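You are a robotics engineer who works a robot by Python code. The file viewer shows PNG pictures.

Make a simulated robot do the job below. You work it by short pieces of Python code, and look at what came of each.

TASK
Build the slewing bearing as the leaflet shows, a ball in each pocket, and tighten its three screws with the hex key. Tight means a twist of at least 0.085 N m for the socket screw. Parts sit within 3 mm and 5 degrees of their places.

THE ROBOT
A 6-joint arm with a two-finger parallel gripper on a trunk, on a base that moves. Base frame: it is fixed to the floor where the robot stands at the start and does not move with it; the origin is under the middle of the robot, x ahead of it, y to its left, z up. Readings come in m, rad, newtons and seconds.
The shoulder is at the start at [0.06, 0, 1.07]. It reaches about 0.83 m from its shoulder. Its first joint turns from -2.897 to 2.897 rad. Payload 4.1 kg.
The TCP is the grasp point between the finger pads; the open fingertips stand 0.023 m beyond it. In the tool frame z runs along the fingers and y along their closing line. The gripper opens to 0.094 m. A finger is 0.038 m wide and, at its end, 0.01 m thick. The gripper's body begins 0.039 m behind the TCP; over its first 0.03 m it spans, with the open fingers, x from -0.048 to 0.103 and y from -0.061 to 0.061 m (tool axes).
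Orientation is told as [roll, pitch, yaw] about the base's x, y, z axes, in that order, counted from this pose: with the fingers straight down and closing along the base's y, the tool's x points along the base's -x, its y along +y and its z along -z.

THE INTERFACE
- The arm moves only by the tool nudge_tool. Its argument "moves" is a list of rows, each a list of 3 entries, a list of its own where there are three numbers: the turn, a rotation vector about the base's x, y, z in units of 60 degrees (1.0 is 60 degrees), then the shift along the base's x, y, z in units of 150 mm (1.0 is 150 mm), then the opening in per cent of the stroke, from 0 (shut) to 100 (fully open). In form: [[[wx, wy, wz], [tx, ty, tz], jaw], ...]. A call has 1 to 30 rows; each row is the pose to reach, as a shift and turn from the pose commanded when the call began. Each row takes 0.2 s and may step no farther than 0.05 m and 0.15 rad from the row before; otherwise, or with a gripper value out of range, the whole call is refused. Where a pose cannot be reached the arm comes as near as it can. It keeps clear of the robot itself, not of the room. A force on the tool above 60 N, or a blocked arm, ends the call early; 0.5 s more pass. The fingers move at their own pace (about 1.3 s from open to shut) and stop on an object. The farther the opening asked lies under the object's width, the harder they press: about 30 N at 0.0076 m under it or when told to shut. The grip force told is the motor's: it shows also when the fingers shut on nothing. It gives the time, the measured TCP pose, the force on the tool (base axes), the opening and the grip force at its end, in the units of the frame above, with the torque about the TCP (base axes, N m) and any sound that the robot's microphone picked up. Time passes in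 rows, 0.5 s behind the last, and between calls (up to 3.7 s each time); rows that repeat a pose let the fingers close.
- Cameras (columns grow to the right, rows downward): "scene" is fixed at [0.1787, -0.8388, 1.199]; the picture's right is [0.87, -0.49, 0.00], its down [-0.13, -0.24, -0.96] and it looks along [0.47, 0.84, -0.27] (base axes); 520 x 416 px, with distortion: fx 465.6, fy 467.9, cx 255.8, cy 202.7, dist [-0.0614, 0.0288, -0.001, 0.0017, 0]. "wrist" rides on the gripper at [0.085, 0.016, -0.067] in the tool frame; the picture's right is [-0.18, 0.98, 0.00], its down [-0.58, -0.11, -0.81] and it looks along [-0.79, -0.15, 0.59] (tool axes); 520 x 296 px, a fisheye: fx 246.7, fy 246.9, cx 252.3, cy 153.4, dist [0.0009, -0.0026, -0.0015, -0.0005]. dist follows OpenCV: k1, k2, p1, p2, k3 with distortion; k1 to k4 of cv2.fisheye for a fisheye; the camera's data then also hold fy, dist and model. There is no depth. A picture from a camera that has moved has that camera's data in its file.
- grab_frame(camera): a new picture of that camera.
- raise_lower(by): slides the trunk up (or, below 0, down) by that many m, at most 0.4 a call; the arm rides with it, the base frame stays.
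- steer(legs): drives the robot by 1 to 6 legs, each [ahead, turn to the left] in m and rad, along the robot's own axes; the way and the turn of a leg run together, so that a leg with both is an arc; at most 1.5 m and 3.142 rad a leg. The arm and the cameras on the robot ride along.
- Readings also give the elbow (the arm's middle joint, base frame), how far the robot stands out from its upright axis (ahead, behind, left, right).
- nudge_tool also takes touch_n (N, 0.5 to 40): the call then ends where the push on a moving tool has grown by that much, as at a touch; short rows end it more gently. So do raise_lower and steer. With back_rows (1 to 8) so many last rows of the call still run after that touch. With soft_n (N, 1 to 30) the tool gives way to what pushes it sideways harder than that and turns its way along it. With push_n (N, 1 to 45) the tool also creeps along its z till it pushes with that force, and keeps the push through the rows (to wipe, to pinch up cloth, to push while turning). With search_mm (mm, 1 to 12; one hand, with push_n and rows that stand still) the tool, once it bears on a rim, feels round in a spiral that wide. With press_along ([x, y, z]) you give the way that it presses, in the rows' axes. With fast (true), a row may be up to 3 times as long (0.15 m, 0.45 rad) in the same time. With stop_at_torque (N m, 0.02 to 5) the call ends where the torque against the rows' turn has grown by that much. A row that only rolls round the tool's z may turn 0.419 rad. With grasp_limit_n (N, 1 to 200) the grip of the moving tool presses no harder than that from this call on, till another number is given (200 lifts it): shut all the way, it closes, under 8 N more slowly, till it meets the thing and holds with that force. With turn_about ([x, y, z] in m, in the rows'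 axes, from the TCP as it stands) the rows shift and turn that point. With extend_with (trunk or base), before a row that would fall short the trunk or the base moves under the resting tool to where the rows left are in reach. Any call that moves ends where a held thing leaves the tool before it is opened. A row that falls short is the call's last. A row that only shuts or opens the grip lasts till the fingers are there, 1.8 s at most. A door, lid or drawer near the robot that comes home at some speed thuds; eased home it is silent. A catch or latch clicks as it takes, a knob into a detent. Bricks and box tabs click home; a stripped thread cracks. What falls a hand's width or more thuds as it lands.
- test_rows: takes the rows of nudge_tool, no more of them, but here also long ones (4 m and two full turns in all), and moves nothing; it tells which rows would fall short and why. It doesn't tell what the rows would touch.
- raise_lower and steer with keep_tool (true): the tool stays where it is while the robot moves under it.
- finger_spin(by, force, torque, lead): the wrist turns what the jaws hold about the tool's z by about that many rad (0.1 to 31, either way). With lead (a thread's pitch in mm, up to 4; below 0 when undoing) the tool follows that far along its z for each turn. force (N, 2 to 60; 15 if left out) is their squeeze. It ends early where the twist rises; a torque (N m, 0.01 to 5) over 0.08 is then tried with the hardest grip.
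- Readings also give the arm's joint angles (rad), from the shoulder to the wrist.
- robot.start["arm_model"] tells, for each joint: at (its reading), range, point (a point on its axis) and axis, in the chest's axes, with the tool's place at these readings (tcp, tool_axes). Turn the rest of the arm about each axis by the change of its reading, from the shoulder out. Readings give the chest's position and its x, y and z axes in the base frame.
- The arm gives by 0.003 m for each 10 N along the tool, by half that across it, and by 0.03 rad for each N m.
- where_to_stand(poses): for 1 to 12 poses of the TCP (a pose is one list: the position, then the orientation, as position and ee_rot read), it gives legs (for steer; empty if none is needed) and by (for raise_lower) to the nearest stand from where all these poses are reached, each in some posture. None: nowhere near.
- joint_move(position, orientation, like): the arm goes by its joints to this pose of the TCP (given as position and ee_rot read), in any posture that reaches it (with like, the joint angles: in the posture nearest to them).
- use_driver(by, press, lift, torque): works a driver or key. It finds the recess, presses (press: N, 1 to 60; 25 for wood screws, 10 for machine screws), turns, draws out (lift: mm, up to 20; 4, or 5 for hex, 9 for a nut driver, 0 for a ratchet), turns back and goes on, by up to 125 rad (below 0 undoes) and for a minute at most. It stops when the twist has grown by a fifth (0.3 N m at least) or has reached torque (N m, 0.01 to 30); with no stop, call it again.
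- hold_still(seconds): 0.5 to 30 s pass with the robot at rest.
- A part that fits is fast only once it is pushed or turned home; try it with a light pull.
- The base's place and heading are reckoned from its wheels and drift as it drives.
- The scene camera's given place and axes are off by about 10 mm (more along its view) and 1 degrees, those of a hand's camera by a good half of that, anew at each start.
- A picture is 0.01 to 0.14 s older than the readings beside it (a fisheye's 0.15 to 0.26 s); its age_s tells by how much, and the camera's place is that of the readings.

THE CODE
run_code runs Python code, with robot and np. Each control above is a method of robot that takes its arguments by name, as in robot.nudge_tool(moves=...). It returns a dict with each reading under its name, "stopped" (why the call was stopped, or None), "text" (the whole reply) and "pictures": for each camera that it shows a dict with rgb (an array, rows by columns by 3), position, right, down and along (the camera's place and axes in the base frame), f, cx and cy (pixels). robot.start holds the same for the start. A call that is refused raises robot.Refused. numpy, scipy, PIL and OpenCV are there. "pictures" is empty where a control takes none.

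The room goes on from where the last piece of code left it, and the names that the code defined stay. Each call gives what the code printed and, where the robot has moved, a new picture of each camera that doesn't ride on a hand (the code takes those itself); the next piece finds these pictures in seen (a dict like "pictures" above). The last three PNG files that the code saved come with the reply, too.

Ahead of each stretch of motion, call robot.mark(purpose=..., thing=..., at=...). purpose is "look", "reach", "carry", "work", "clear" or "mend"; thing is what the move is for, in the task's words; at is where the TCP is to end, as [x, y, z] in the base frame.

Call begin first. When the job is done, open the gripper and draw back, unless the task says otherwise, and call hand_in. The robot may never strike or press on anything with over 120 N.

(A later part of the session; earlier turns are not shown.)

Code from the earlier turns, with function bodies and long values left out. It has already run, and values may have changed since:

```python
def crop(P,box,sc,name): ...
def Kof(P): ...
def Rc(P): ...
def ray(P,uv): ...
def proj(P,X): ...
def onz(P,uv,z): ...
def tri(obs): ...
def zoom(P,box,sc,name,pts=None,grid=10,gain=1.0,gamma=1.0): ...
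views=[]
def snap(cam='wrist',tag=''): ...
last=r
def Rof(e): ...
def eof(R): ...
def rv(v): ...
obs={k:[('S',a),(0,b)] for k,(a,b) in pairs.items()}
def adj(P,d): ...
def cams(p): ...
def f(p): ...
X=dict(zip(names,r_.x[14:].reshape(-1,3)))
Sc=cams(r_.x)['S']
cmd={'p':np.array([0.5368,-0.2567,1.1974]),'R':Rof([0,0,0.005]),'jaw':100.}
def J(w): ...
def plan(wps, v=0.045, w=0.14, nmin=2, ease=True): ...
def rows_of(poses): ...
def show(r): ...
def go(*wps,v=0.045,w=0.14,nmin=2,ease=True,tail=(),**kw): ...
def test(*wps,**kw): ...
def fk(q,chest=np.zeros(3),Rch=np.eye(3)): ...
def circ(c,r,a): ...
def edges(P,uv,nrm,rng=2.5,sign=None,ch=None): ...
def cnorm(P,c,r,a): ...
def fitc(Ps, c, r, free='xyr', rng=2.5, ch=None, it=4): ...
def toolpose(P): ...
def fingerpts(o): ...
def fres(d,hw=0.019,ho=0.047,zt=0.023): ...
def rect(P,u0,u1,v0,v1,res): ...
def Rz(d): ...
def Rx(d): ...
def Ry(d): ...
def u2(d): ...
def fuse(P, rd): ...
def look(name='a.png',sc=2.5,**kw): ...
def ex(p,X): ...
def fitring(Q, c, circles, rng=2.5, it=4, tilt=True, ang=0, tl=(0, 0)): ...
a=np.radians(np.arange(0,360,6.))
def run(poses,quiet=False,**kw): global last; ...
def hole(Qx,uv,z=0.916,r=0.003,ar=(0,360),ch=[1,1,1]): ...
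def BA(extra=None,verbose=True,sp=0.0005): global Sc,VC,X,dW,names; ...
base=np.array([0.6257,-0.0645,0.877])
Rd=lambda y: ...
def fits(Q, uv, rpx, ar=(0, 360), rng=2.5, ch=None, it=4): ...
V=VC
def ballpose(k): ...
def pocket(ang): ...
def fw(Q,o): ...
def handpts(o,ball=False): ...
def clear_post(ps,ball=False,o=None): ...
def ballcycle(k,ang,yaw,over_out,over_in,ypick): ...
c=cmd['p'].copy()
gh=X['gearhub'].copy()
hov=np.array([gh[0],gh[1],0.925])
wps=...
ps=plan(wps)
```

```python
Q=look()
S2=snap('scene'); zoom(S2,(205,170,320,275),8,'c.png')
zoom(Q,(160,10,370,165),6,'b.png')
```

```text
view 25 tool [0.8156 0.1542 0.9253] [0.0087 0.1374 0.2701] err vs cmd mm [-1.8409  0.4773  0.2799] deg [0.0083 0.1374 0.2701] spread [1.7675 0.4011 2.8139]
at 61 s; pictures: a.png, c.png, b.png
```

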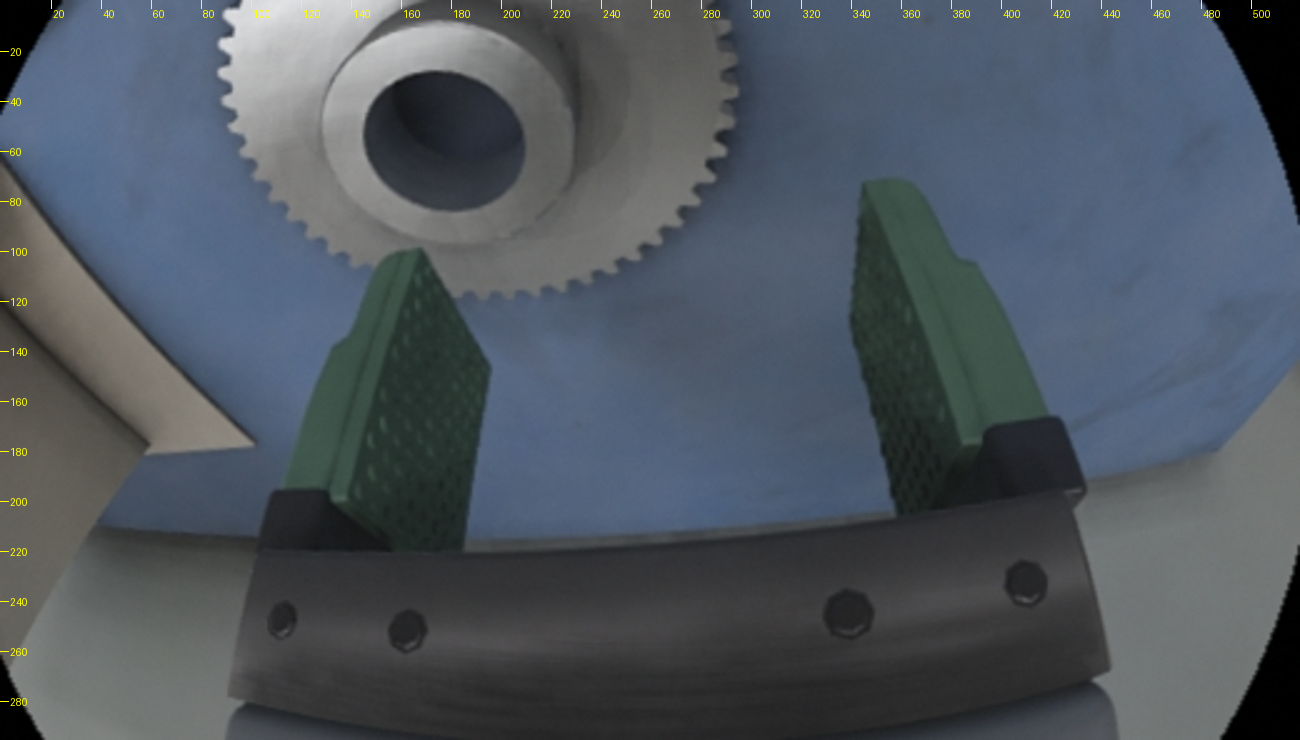

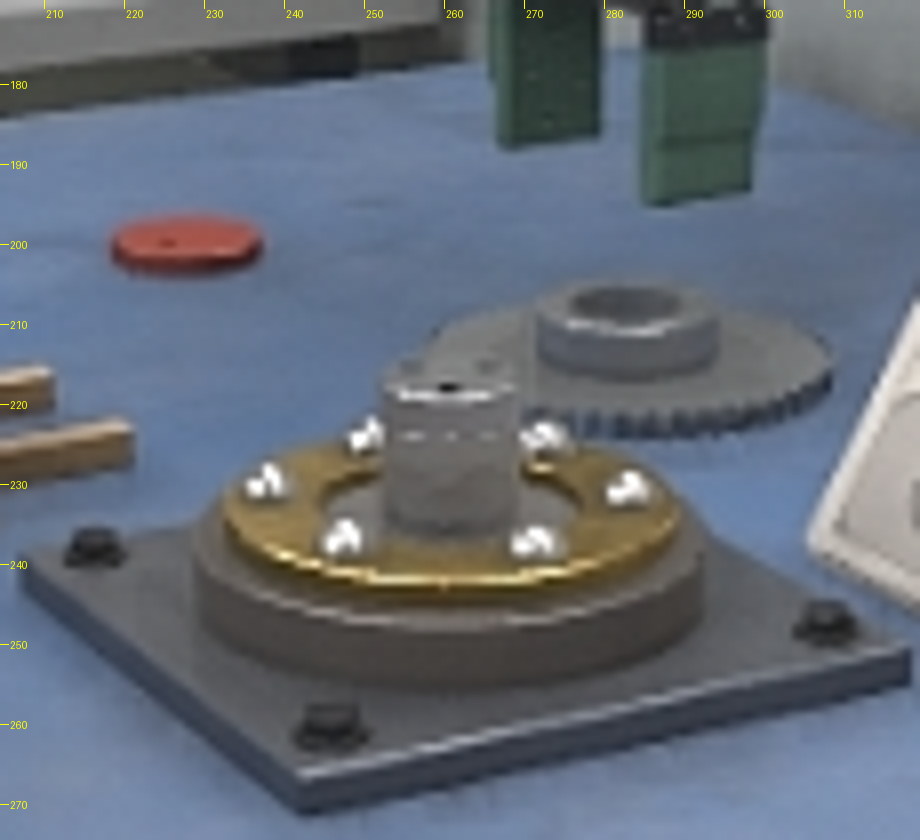

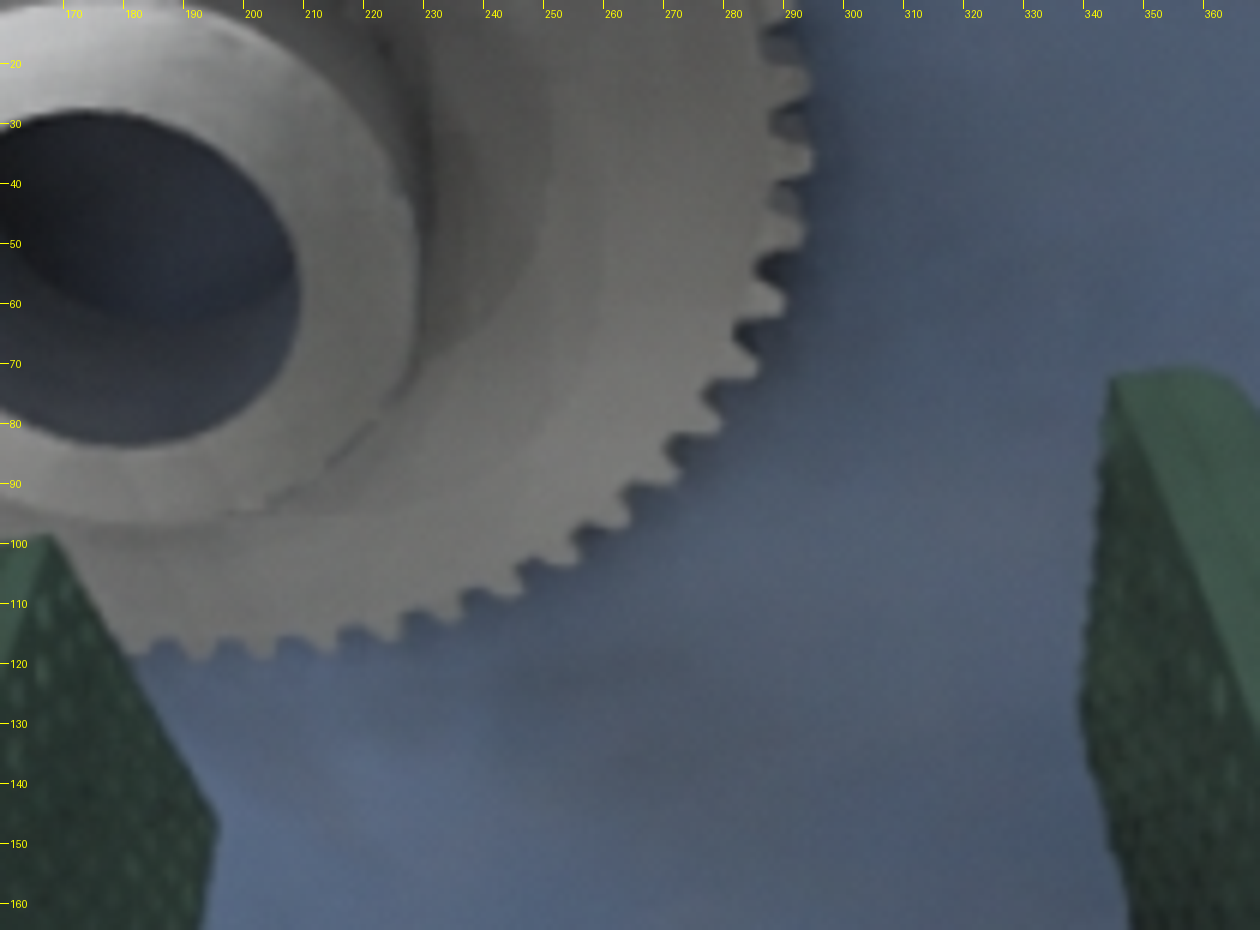

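```python
print(last['text'])
g0=onz(Q,(177.5,56),0.871)
bore=fitc([(Q,(0,360))],g0,0.018,'xyr',rng=4,ch=[1,1,1]); print('bore',bore)
print('hub',fitc([(Q,(150,330))],bore[0][:3],0.0285,'r',rng=3))
print('tri',tri([(Q,proj(Q,bore[0][:3])),(Sc,(283,207.3))]))
print('bore bottom',fitc([(Q,(-40,30))],[bore[0][0],bore[0][1],0.847],bore[0][3],'z',rng=4,ch=[1,1,1]))
# earlier size of the bore from view 2
print('old',fitc([(V[2],(0,360)),(V[1],(0,360))],X['gearhub'],0.018,'xyzr',rng=2,ch=[1,1,0]))
for uv in [(294.8,36),(293.4,48.5),(290,60.5),(213.5,118),(203,119.3),(86.7,29),(86.5,17)]: 
    w=onz(Q,uv,0.855)-bore[0][:3]; print(np.hypot(w[0],w[1]),np.degrees(np.arctan2(w[1],w[0])))
S3=snap('scene'); zoom(S3,(140,170,470,400),4,'a.png',pts=proj(Sc,np.array([X[k] for k in['cap','key_long','key_short','s1','s2','s3','tray_fl','tray_br','leaf_l','plate_fr']])))
```

```text
time_s: 60.9
position: [0.8166, 0.1541, 0.9271]
ee_rot: [-0.001, 0.002, 0.004]
wrist_force: [-0.6, 0.2, 0.3]
ft_torque: [0.01, 0.01, 0.0]
opening: 0.0777
gripper_force: 0.0
joint angles: [-0.26, 0.922, 0.0, 1.143, 0.002, 1.079, 0.26]
elbow: [0.5128, 0.0708, 1.2311]
joints allow a turn about the tool's z of: [2.618, -3.142]
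trunk travel left (down, up): [-0.5, 0.09]
robot x, y, heading: [0.1924, 0.0004, 0.007]
stands out: [0.673, 0.255, 0.271, 0.268]
chest position: [0.1919, 0.0005, 1.0695]
chest axes: [[1.0, 0.005, 0.0001], [-0.005, 1.0, 0.0], [-0.0001, 0.0, 1.0]]
bore (array([0.7943, 0.1128, 0.871 , 0.0184]), np.float64(0.056969793950084446), 90)
hub (array([0.7943, 0.1128, 0.871 , 0.0284]), np.float64(0.10689125894072071), 40)
tri (array([0.7944, 0.1124, 0.8689]), [array([ 0.2, -1.7]), array([ 0.3, -0.2])])
bore bottom (array([0.7943, 0.1128, 0.849 , 0.0184]), np.float64(0.2620314703284377), 15)
old (array([0.8184, 0.1547, 0.871 , 0.018 ]), np.float64(0.08089358621800881), 175)
0.06549500970990511 82.79043819869263
0.06549063762035412 75.35196850343301
0.06539545695812439 67.67912893542574
0.06457248677062027 -0.4710630352115583
0.06482074878690168 -7.9053843716392675
0.06558341586895933 -119.81882028193077
0.06587062451644184 -127.39371103621167
at 61 s; pictures: a.png
```

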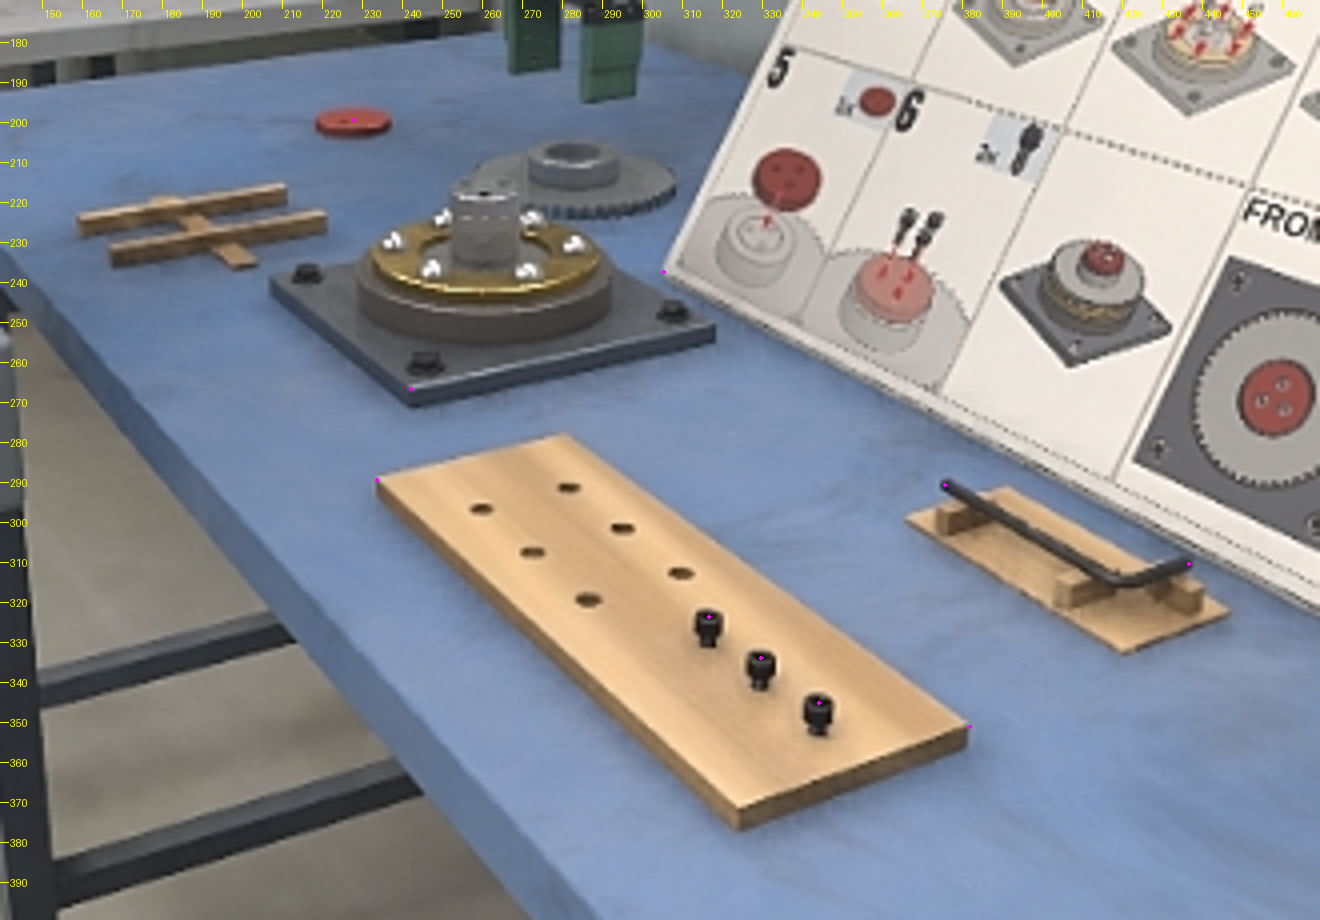

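```python
g=np.array([0.7942,0.1132,0.8835])
robot.mark(purpose='reach',thing='gear',at=list(g))
r=go((g+[0.002,0.003,0.026],Rd(0),J(0.074)),(g+[0,0,0.012],),(g,None,J(0.070)),v=0.025,tail=[0])
Q=look()
```

```text
t 63.4 stop None pos [0.7948, 0.1123, 0.884] rot [0.0, 0.002, 0.001] F [-0.8, -2.4, 1.0] T [-0.02, 0.01, 0.02] open 0.0576 gf 30.1
    {'joint angles': [-0.199, 0.892, 0.0, 1.34, -0.003, 0.911, 0.204], "joints allow a turn about the tool's z of": [2.793, -3.142]} cmd [0.7942 0.1132 0.8835] [0. 0. 0.]
view 26 tool [0.7944 0.1124 0.8828] [-0.078   0.0379  0.1308] err vs cmd mm [ 0.2485 -0.8433 -0.6815] deg [-0.0781  0.0378  0.1308] spread [0.8776 0.1439 1.8471]
at 63 s; pictures: scene, a.png
```

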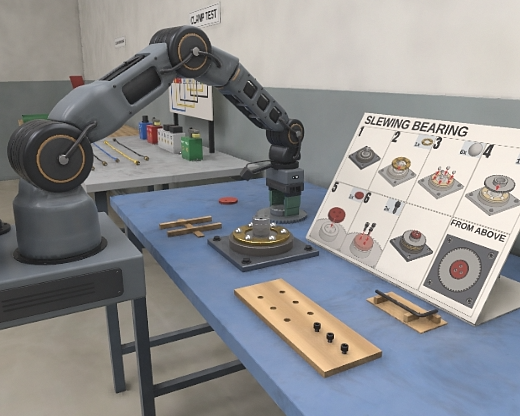

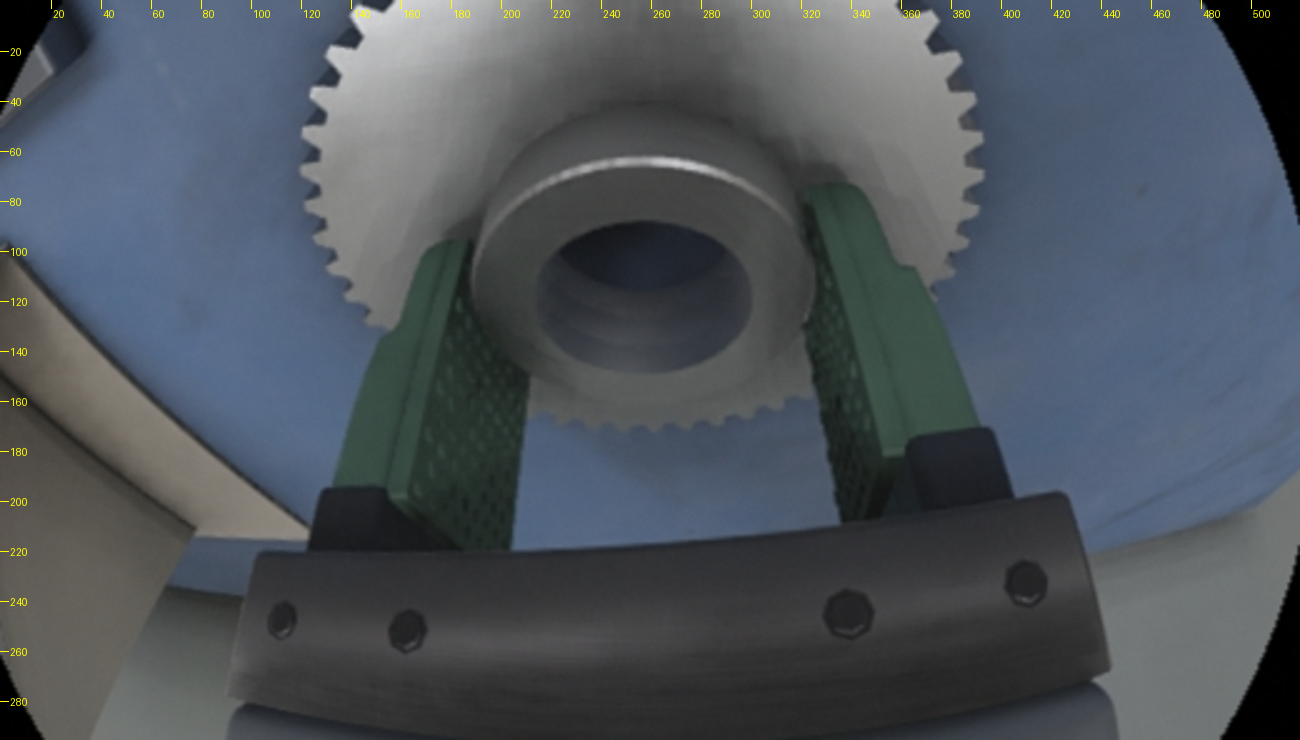

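```python
Q26=Q
b=fitc([(Q,(0,360))],onz(Q,(257,119),0.871),0.018,'xyr',rng=4,ch=[1,1,0]); print(b, Q['R'].T@(b[0][:3]-Q['p']))
print('both',fitc([(Q,(0,360)),(adj(views[25],dW),(0,360))],b[0][:3],0.018,'xyzr',rng=3,ch=[1,1,0]))
hb=fitc([(Q,(120,240))],b[0][:3],0.0285,'r',rng=3); print('hub',hb)
bb=fitc([(Q,(-40,40))],[b[0][0],b[0][1],0.847],b[0][3],'z',rng=4,ch=[1,1,1]); print('bottom',bb)
zoom(Q,(170,30,340,180),7,'a.png',pts=np.r_[proj(Q,circ(b[0][:3],b[0][3],a)),proj(Q,circ(b[0][:3],0.029,a)),proj(Q,circ(bb[0][:3],b[0][3],a))],gamma=0.7)
```

```text
(array([0.7889, 0.112 , 0.871 , 0.0185]), np.float64(0.12632986674483299), 90) [ 0.0055 -0.0004  0.0118]
both (array([0.7925, 0.1114, 0.8675, 0.0194]), np.float64(0.1577371564350841), 117)
hub (array([0.7889, 0.112 , 0.871 , 0.0284]), np.float64(0.1262516538131586), 30)
bottom (array([0.7889, 0.112 , 0.8485, 0.0185]), np.float64(0.23413142100459955), 19)
at 63 s; pictures: a.png
```

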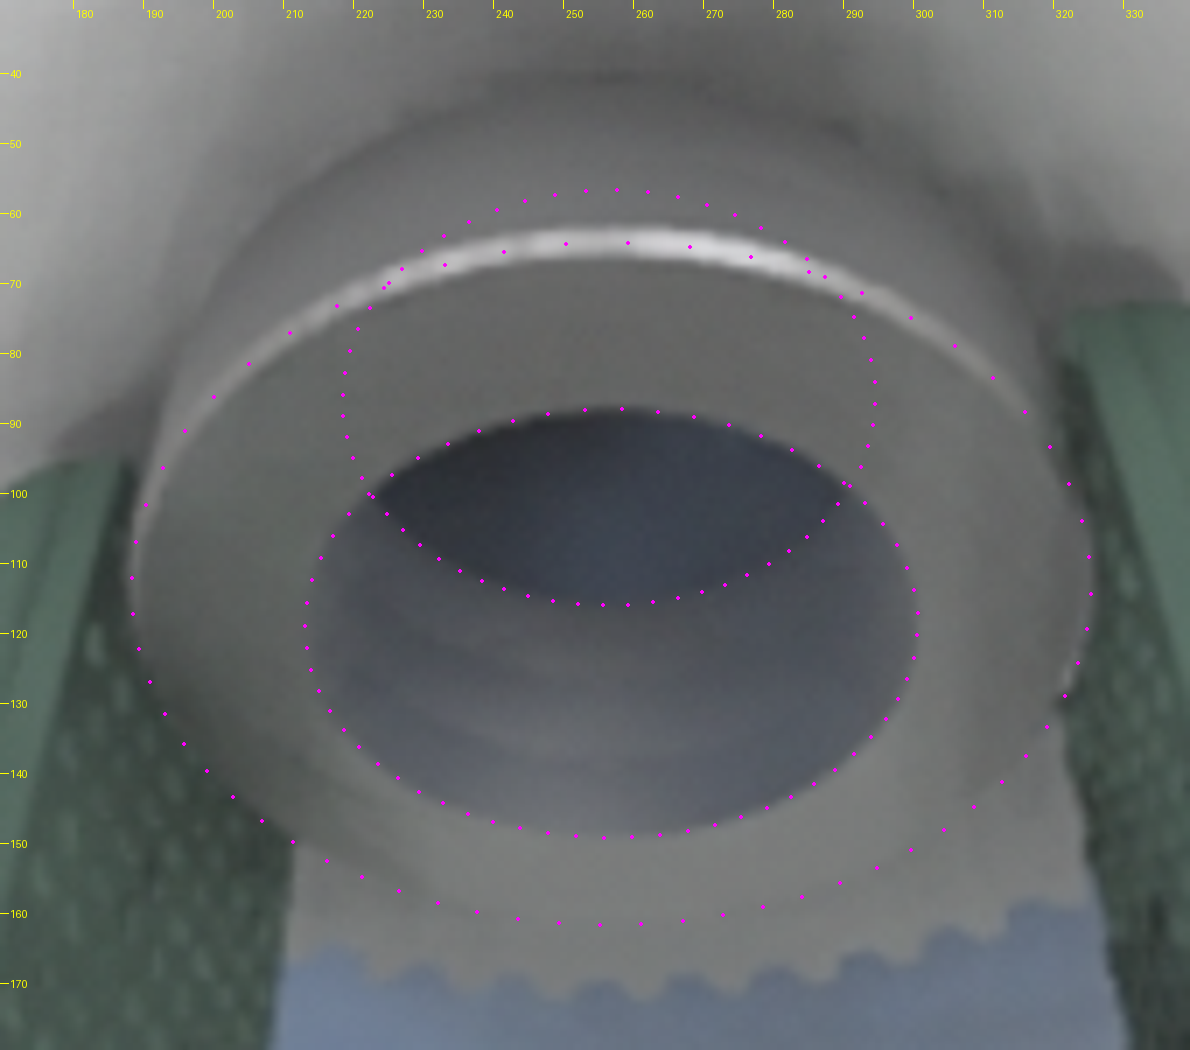

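```python
gt=np.array([0.0055,-0.0004,0.0118])
t=np.array([base[0],base[1],0.9172+0.008+0.023])-Rd(0)@gt; print(t)
c=cmd['p'].copy()
robot.mark(purpose='carry',thing='gear',at=[t[0],t[1],0.928])
r=go((c+[-0.002,0,0.03],),(c+[-0.05,-0.035,0.085],),(t+[0.008,0.012,0.014],),(t,),v=0.035)
```

```text
[ 0.6312 -0.0641  0.96  ]
t 66.0 stop None pos [0.6301, -0.0631, 0.9612] rot [-0.003, -0.003, 0.003] F [-0.2, 0.3, -8.7] T [-0.02, -0.07, -0.02] open 0.0576 gf 29.5
    {'joint angles': [0.173, 0.293, 0.0, 2.094, -0.002, 0.75, -0.169], "joints allow a turn about the tool's z of": [3.142, -2.793]} cmd [ 0.6312 -0.0641  0.96  ] [0. 0. 0.]
at 66 s; pictures: scene
```

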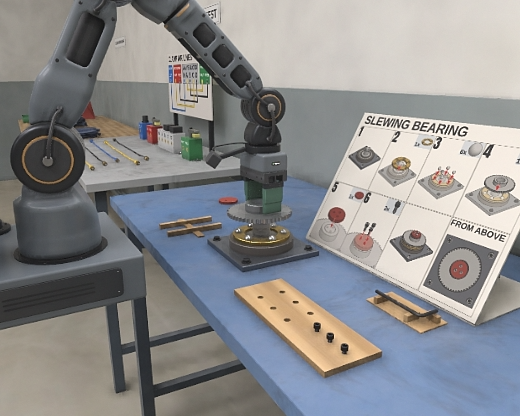

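```python
Q=look()
GB=[(0,0,0.0185,(0,360),[1,1,0]),(0,0,0.0284,(120,240),None)]
p_,e_,E=fitring(Q,Q['p']+Q['R']@gt,GB,rng=4); print(p_[:3],np.degrees(p_[3:]),e_,Q['R'].T@(p_[:3]-Q['p']))
zoom(Q,(170,30,340,180),7,'b.png',pts=np.r_[E,proj(Q,circ([base[0],base[1],0.9172],0.0175,a))],gamma=0.7)
S2=snap('scene'); zoom(S2,(205,170,320,275),8,'c.png')
```

```text
view 27 tool [ 0.6301 -0.0633  0.9611] [-0.114  -0.1732  0.1741] err vs cmd mm [-1.1404  0.7788  1.0773] deg [-0.1137 -0.1733  0.1739] spread [0.2432 0.6217 2.0005]
[ 0.6111 -0.0609  0.9618] [ -2.0019   0.43   -55.0594] 0.2521618353280779 [ 0.0189  0.0025 -0.0008]
at 66 s; pictures: a.png, b.png, c.png
```

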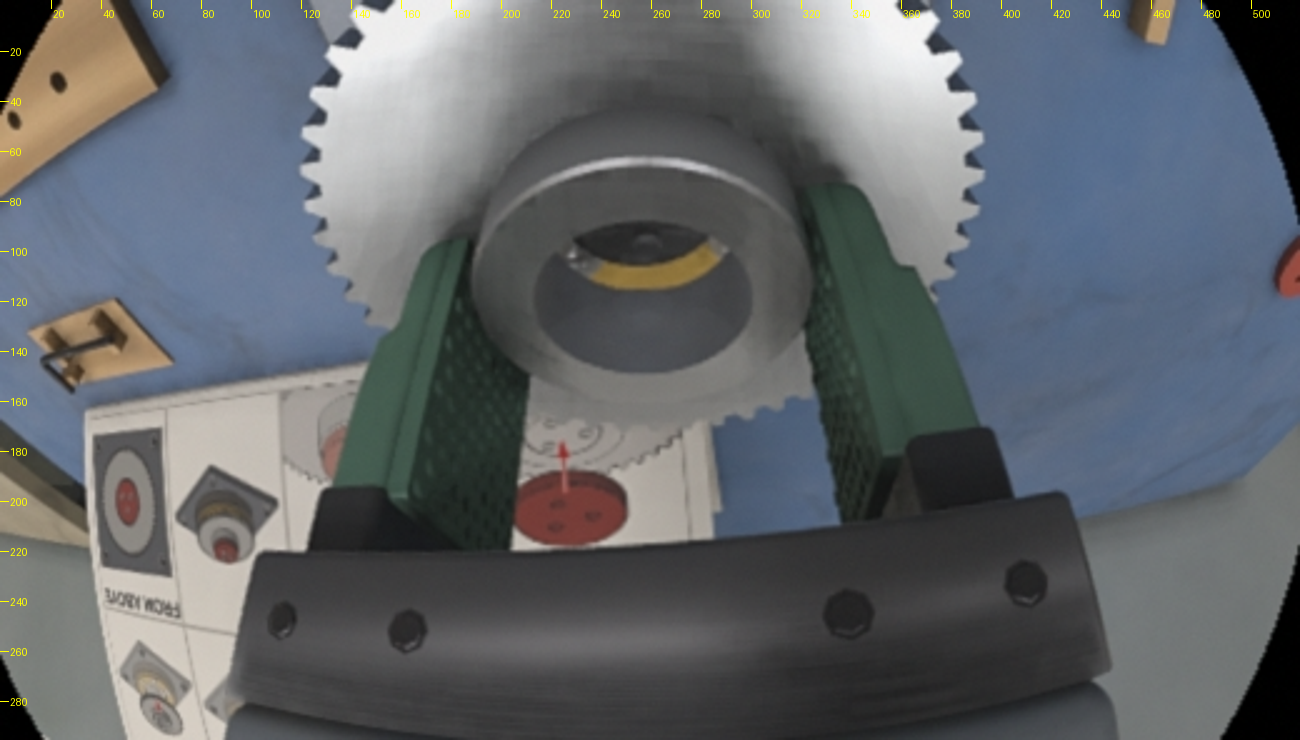

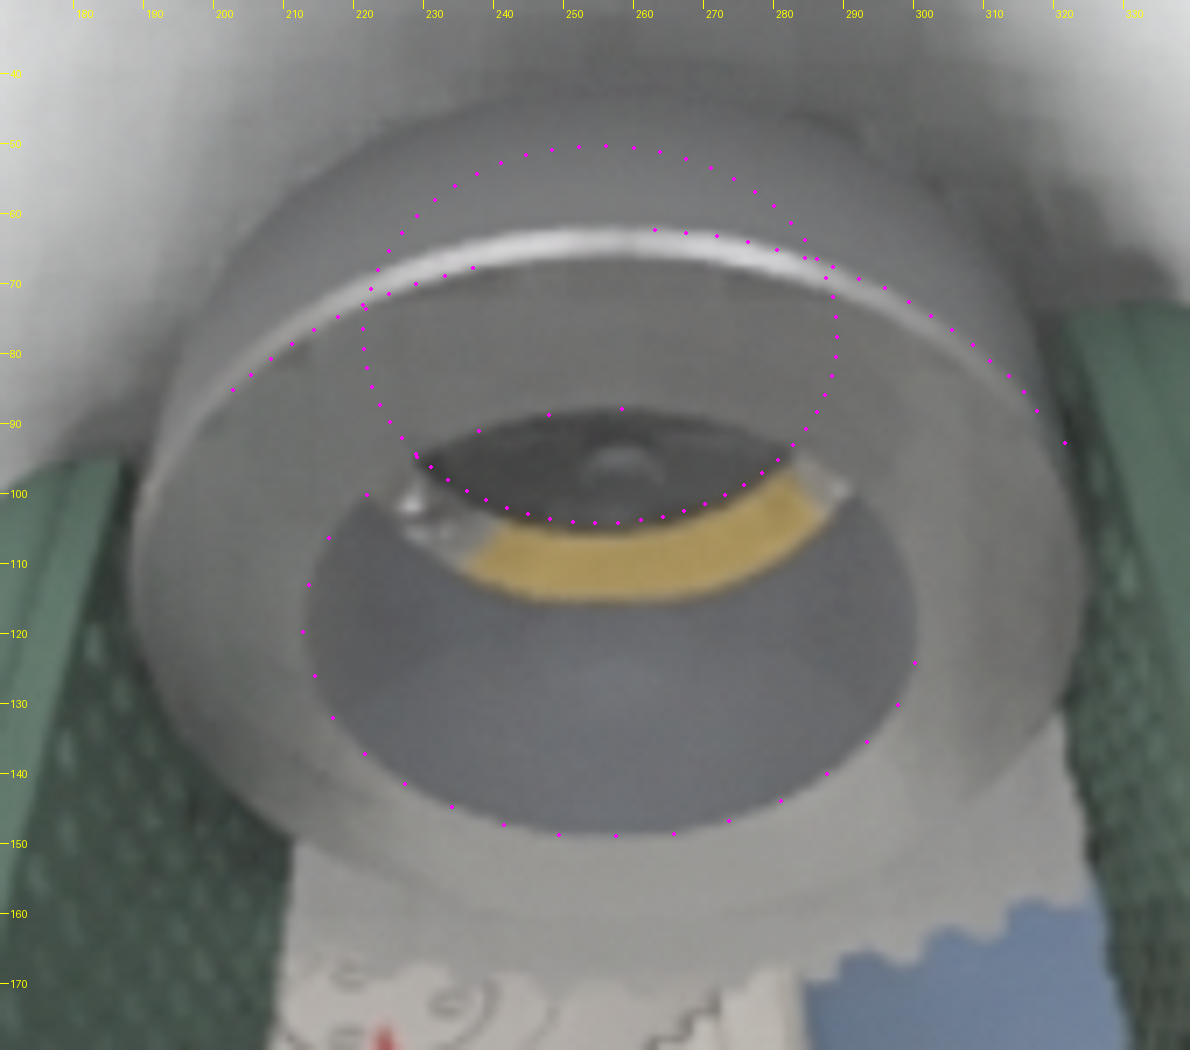

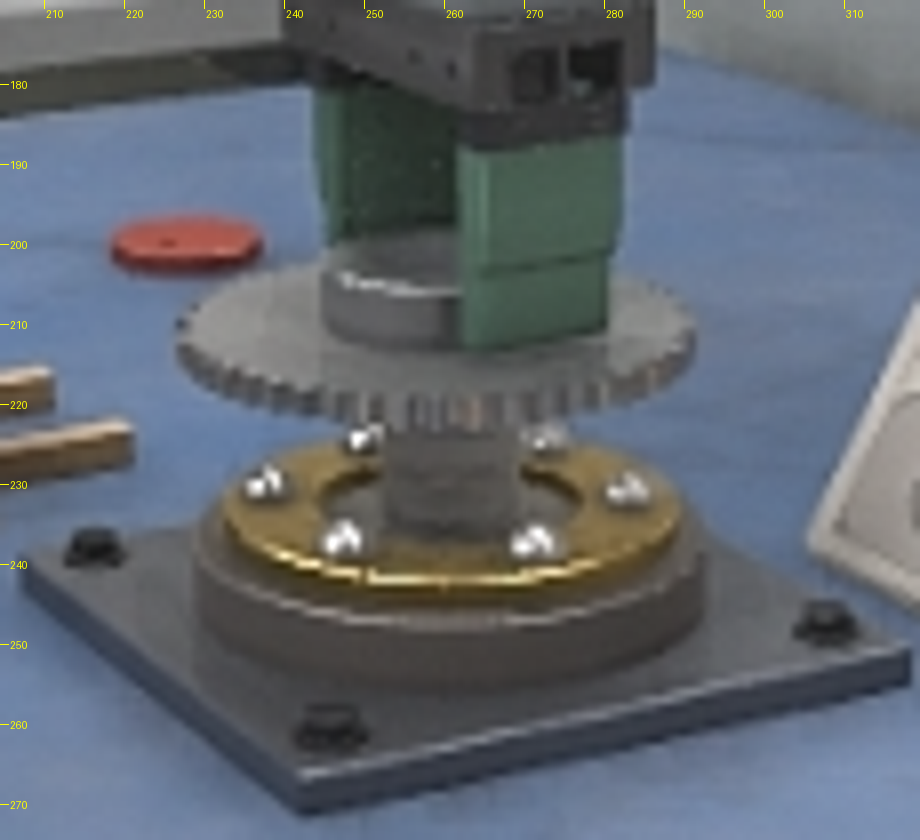

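```python
pf=fitc([(Q,(-50,50))],[base[0],base[1],0.9172],0.0172,'xy',rng=3,ch=[1,1,0]); print(pf)
gc=Q['p']+Q['R']@(gt+[0,0,0.0225]); print(gc)
d=np.r_[(pf[0][:2]+base[:2])/2-gc[:2],0]; print(d)
assert np.linalg.norm(d)<0.003
c=cmd['p'].copy()
r=go((c+d+[0,0,-0.004],),(c+d+[0,0,-0.04],),v=0.005,ease=False,touch_n=7)
Q=look()
S2=snap('scene'); zoom(S2,(205,170,320,275),8,'c.png')
```

```text
(array([ 0.6274, -0.0648,  0.9172,  0.0172]), np.float64(0.07170944254888964), 25)
[ 0.6247 -0.0638  0.9268]
[ 0.0019 -0.0008  0.    ]
t 68.3 stop stopped in row 9: the force on the tool changed by as much as was asked; the commanded pose now lies on the row's line, as far along as the tool got pos [0.6322, -0.0635, 0.9297] rot [-0.001, 0.0, 0.002] F [0.6, 0.1, -8.4] T [0.0, -0.07, 0.03] open 0.0576 gf 30.0
    {'joint angles': [0.173, 0.374, 0.0, 2.096, -0.003, 0.67, -0.168], "joints allow a turn about the tool's z of": [3.142, -2.793], 'stopped in row 9': "the force on the tool changed by as much as was asked; the commanded pose now lies on the row's line, as far along as the tool got"} cmd [ 0.6331 -0.0649  0.93  ] [0. 0. 0.]
view 28 tool [ 0.6329 -0.0644  0.9298] [-0.109  -0.013   0.1689] err vs cmd mm [-0.2178  0.5588 -0.2306] deg [-0.1089 -0.0131  0.1688] spread [1.0723 1.663  1.0192]
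at 68 s; pictures: scene, a.png, c.png
```

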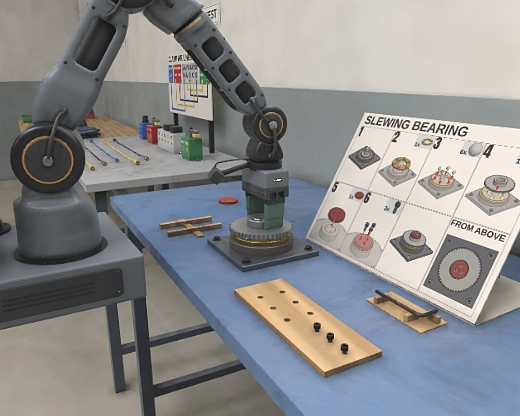

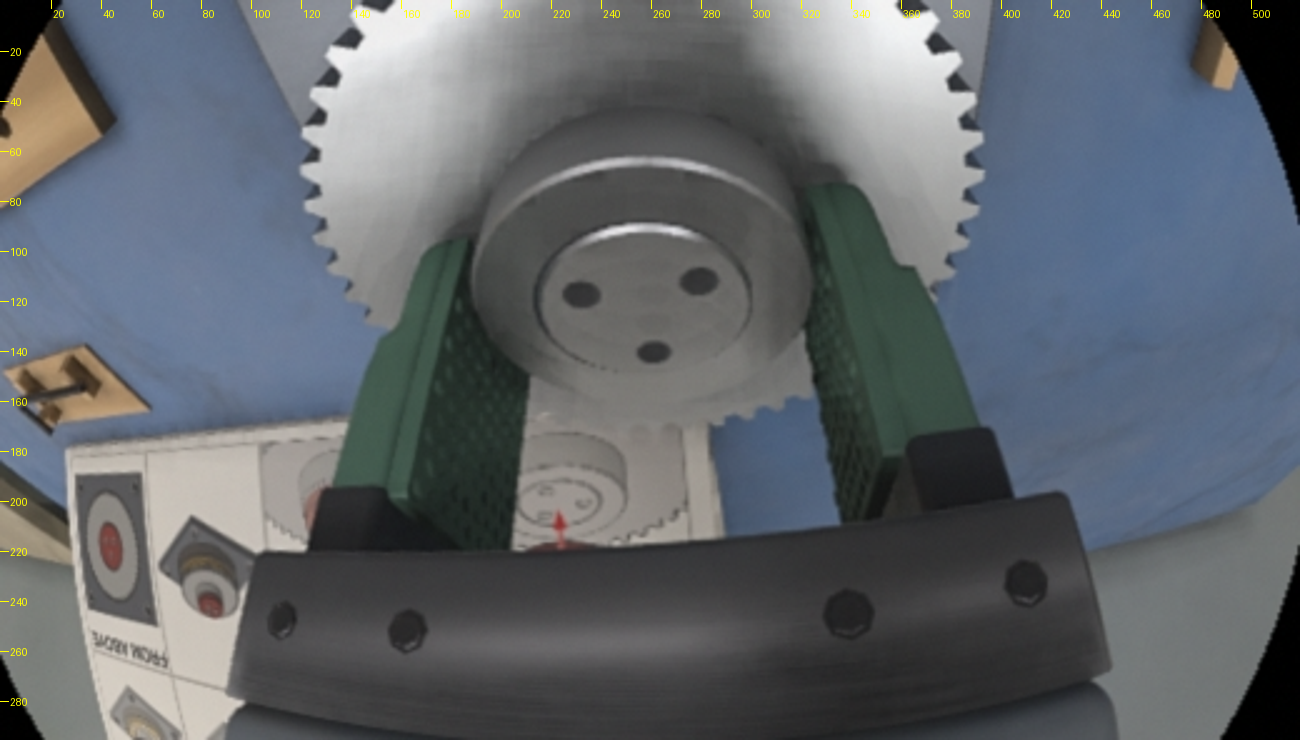

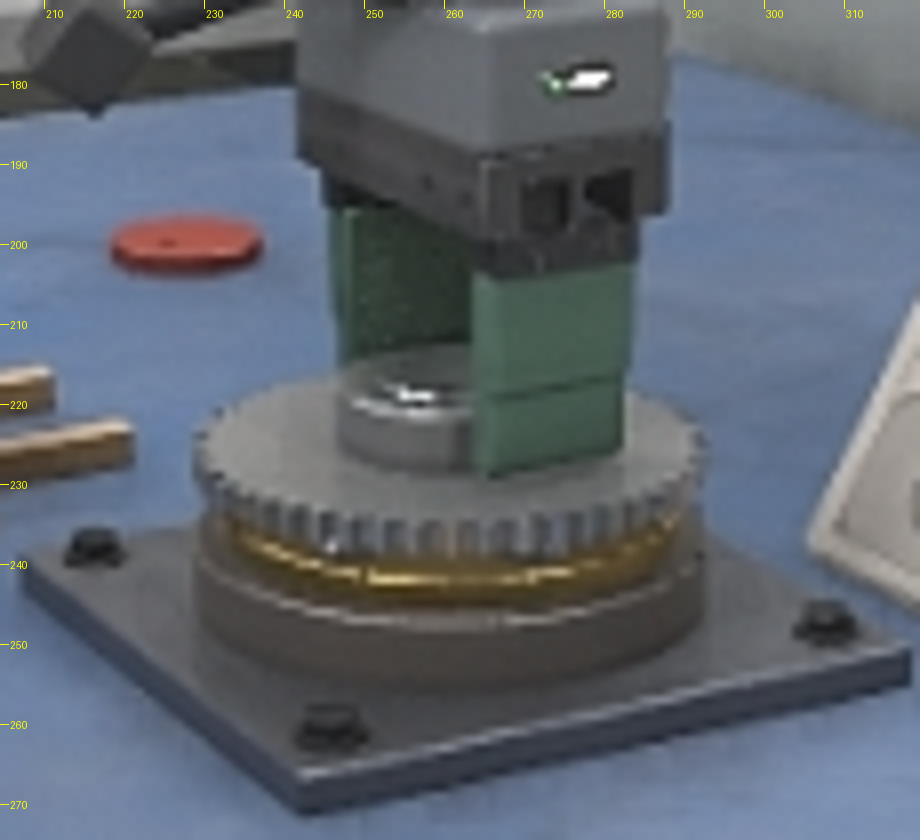

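```python
H=[]
for k,uv in dict(pA=(261,140.3),pB=(232,117.3),pC=(279.7,112)).items():
    f_=fitc([(Q,(0,360))],onz(Q,uv,0.9172),0.003,'xyr',rng=2,ch=[1,1,1]); H.append(f_[0][:3]); obs[k].append((28,tuple(proj(Q,f_[0][:3]))))
H=np.array(H); print(H.mean(0),np.linalg.norm(H-H.mean(0),axis=1),np.degrees(np.arctan2(*(H-H.mean(0))[:,1::-1].T)))
for P,L in [(V[1],[(491.2,60),(494,63.3),(489.3,66)]),(adj(views[3],dW),[(71.5,265.5),(81.3,269.3),(80.7,278.5)])]:
    Hc=onz(P,L,0.854); print(Hc.mean(0),np.linalg.norm(Hc-Hc.mean(0),axis=1),np.degrees(np.arctan2(*(Hc-Hc.mean(0))[:,1::-1].T))%120)
print(fitc([(V[1],(0,360)),(V[0],(0,360)),(Sc,(0,360))],X['cap'],0.026,'xyzr',rng=1.5,ch=[-1,0,1]))
```

```text
[ 0.6292 -0.0648  0.9172] [0.0113 0.0113 0.0114] [  -1.6059 -121.4009  118.2577]
[0.7319 0.3041 0.854 ] [0.0115 0.0112 0.0106] [95.0369 90.8822 94.4919]
[0.7254 0.3015 0.854 ] [0.0111 0.0107 0.011 ] [93.8926 94.2237 95.794 ]
(array([0.7299, 0.3004, 0.8546, 0.028 ]), np.float64(0.2887789767733698), 253)
at 68 s; pictures: none, as the robot has not moved
```

```python
c=cmd['p'].copy()
robot.mark(purpose='clear',thing='gear',at=list(c+[0,0,0.03]))
r=run([(c-[0,0,0.0008],Rd(0),0),(c-[0,0,0.0008],Rd(0),J(0.068))])
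Q=look('b.png')
hov=np.array([0.7295,0.301,0.905]); c=cmd['p'].copy()
wps=[(c+[0,0,0.022],None,J(0.07)),(c+[0.012,0.05,0.045],None,J(0.074)),(hov+[-0.008,-0.03,0.025],Rd(-9)),(hov,Rd(-10))]
test(*wps,(hov-[0,0,0.035],))
robot.mark(purpose='reach',thing='cap',at=[0.7295,0.301,0.874])
r=go(*wps)
```

```text
t 69.2 stop None pos [0.6323, -0.0634, 0.9298] rot [-0.001, -0.001, 0.002] F [0.0, 0.2, 0.0] T [0.05, -0.02, -0.02] open 0.0678 gf 0.1
    {'joint angles': [0.173, 0.375, 0.0, 2.094, -0.003, 0.67, -0.168], "joints allow a turn about the tool's z of": [3.142, -2.793]} cmd [ 0.6331 -0.0649  0.9292] [0. 0. 0.]
view 29 tool [ 0.6331 -0.0642  0.93  ] [-0.1167 -0.0759  0.18  ] err vs cmd mm [-0.0087  0.7003  0.752 ] deg [-0.1166 -0.0761  0.1799] spread [1.2565 1.5543 1.5044]
every row is in reach
t 72.1 stop None pos [0.7275, 0.2994, 0.9026] rot [-0.005, -0.001, -0.175] F [0.1, 0.0, 0.9] T [0.0, -0.02, -0.02] open 0.0737 gf 0.1
    {'joint angles': [-0.56, 0.88, 0.0, 1.29, -0.005, 0.976, 0.744], "joints allow a turn about the tool's z of": [2.269, -3.665]} cmd [0.7295 0.301  0.905 ] [ 0.      0.     -0.1745]
at 72 s; pictures: scene, b.png
```

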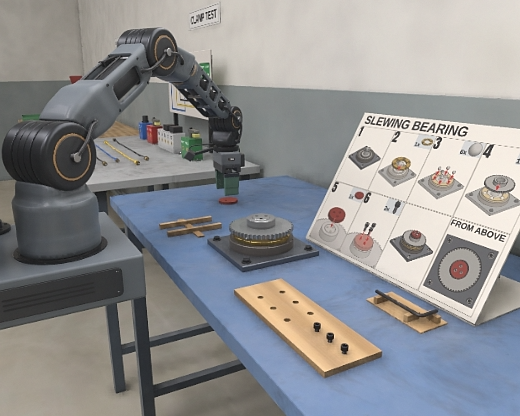

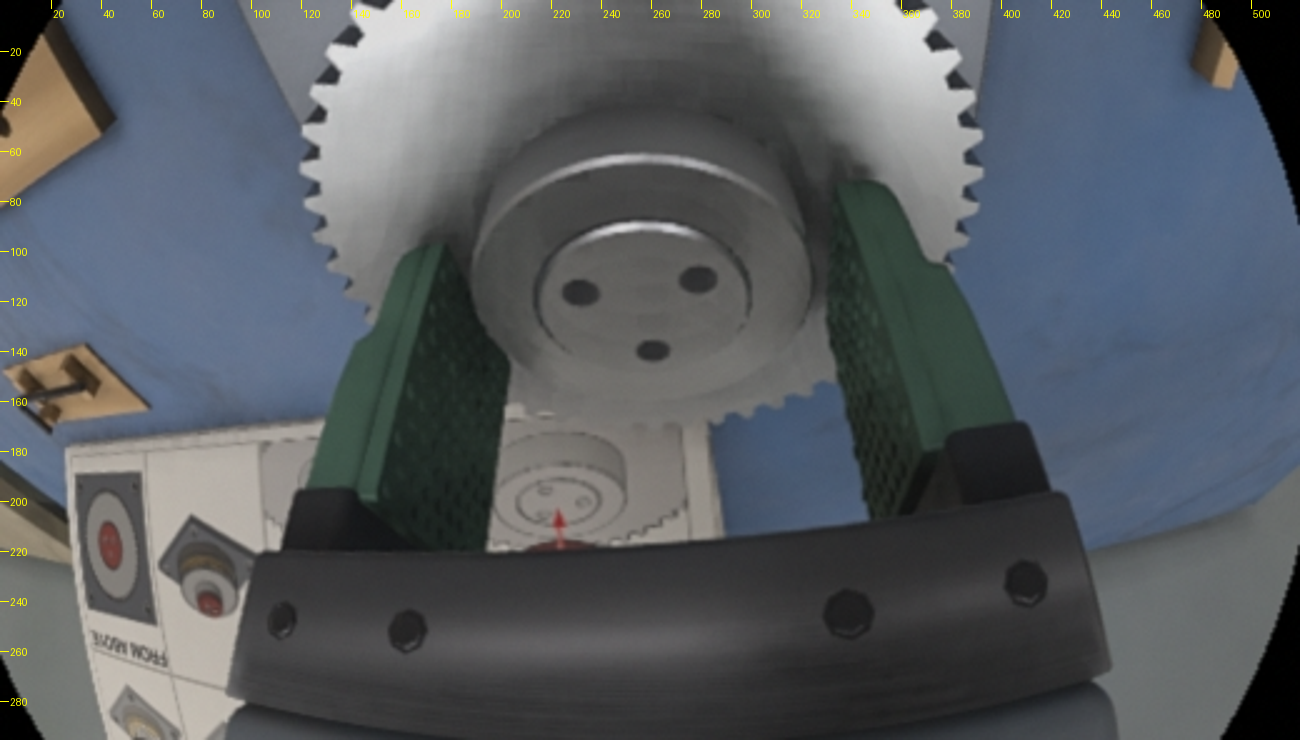

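```python
Q=look()
S2=snap('scene'); zoom(S2,(205,170,320,275),8,'c.png')
zoom(Q,(190,30,330,135),9,'b.png')
```

```text
view 30 tool [0.727  0.2999 0.9041] [ -0.32    -0.0454 -10.0119] err vs cmd mm [-2.494  -1.0634 -0.9324] deg [-0.323   0.0109 -0.012 ] spread [0.973  1.1896 2.7653]
at 72 s; pictures: a.png, c.png, b.png
```

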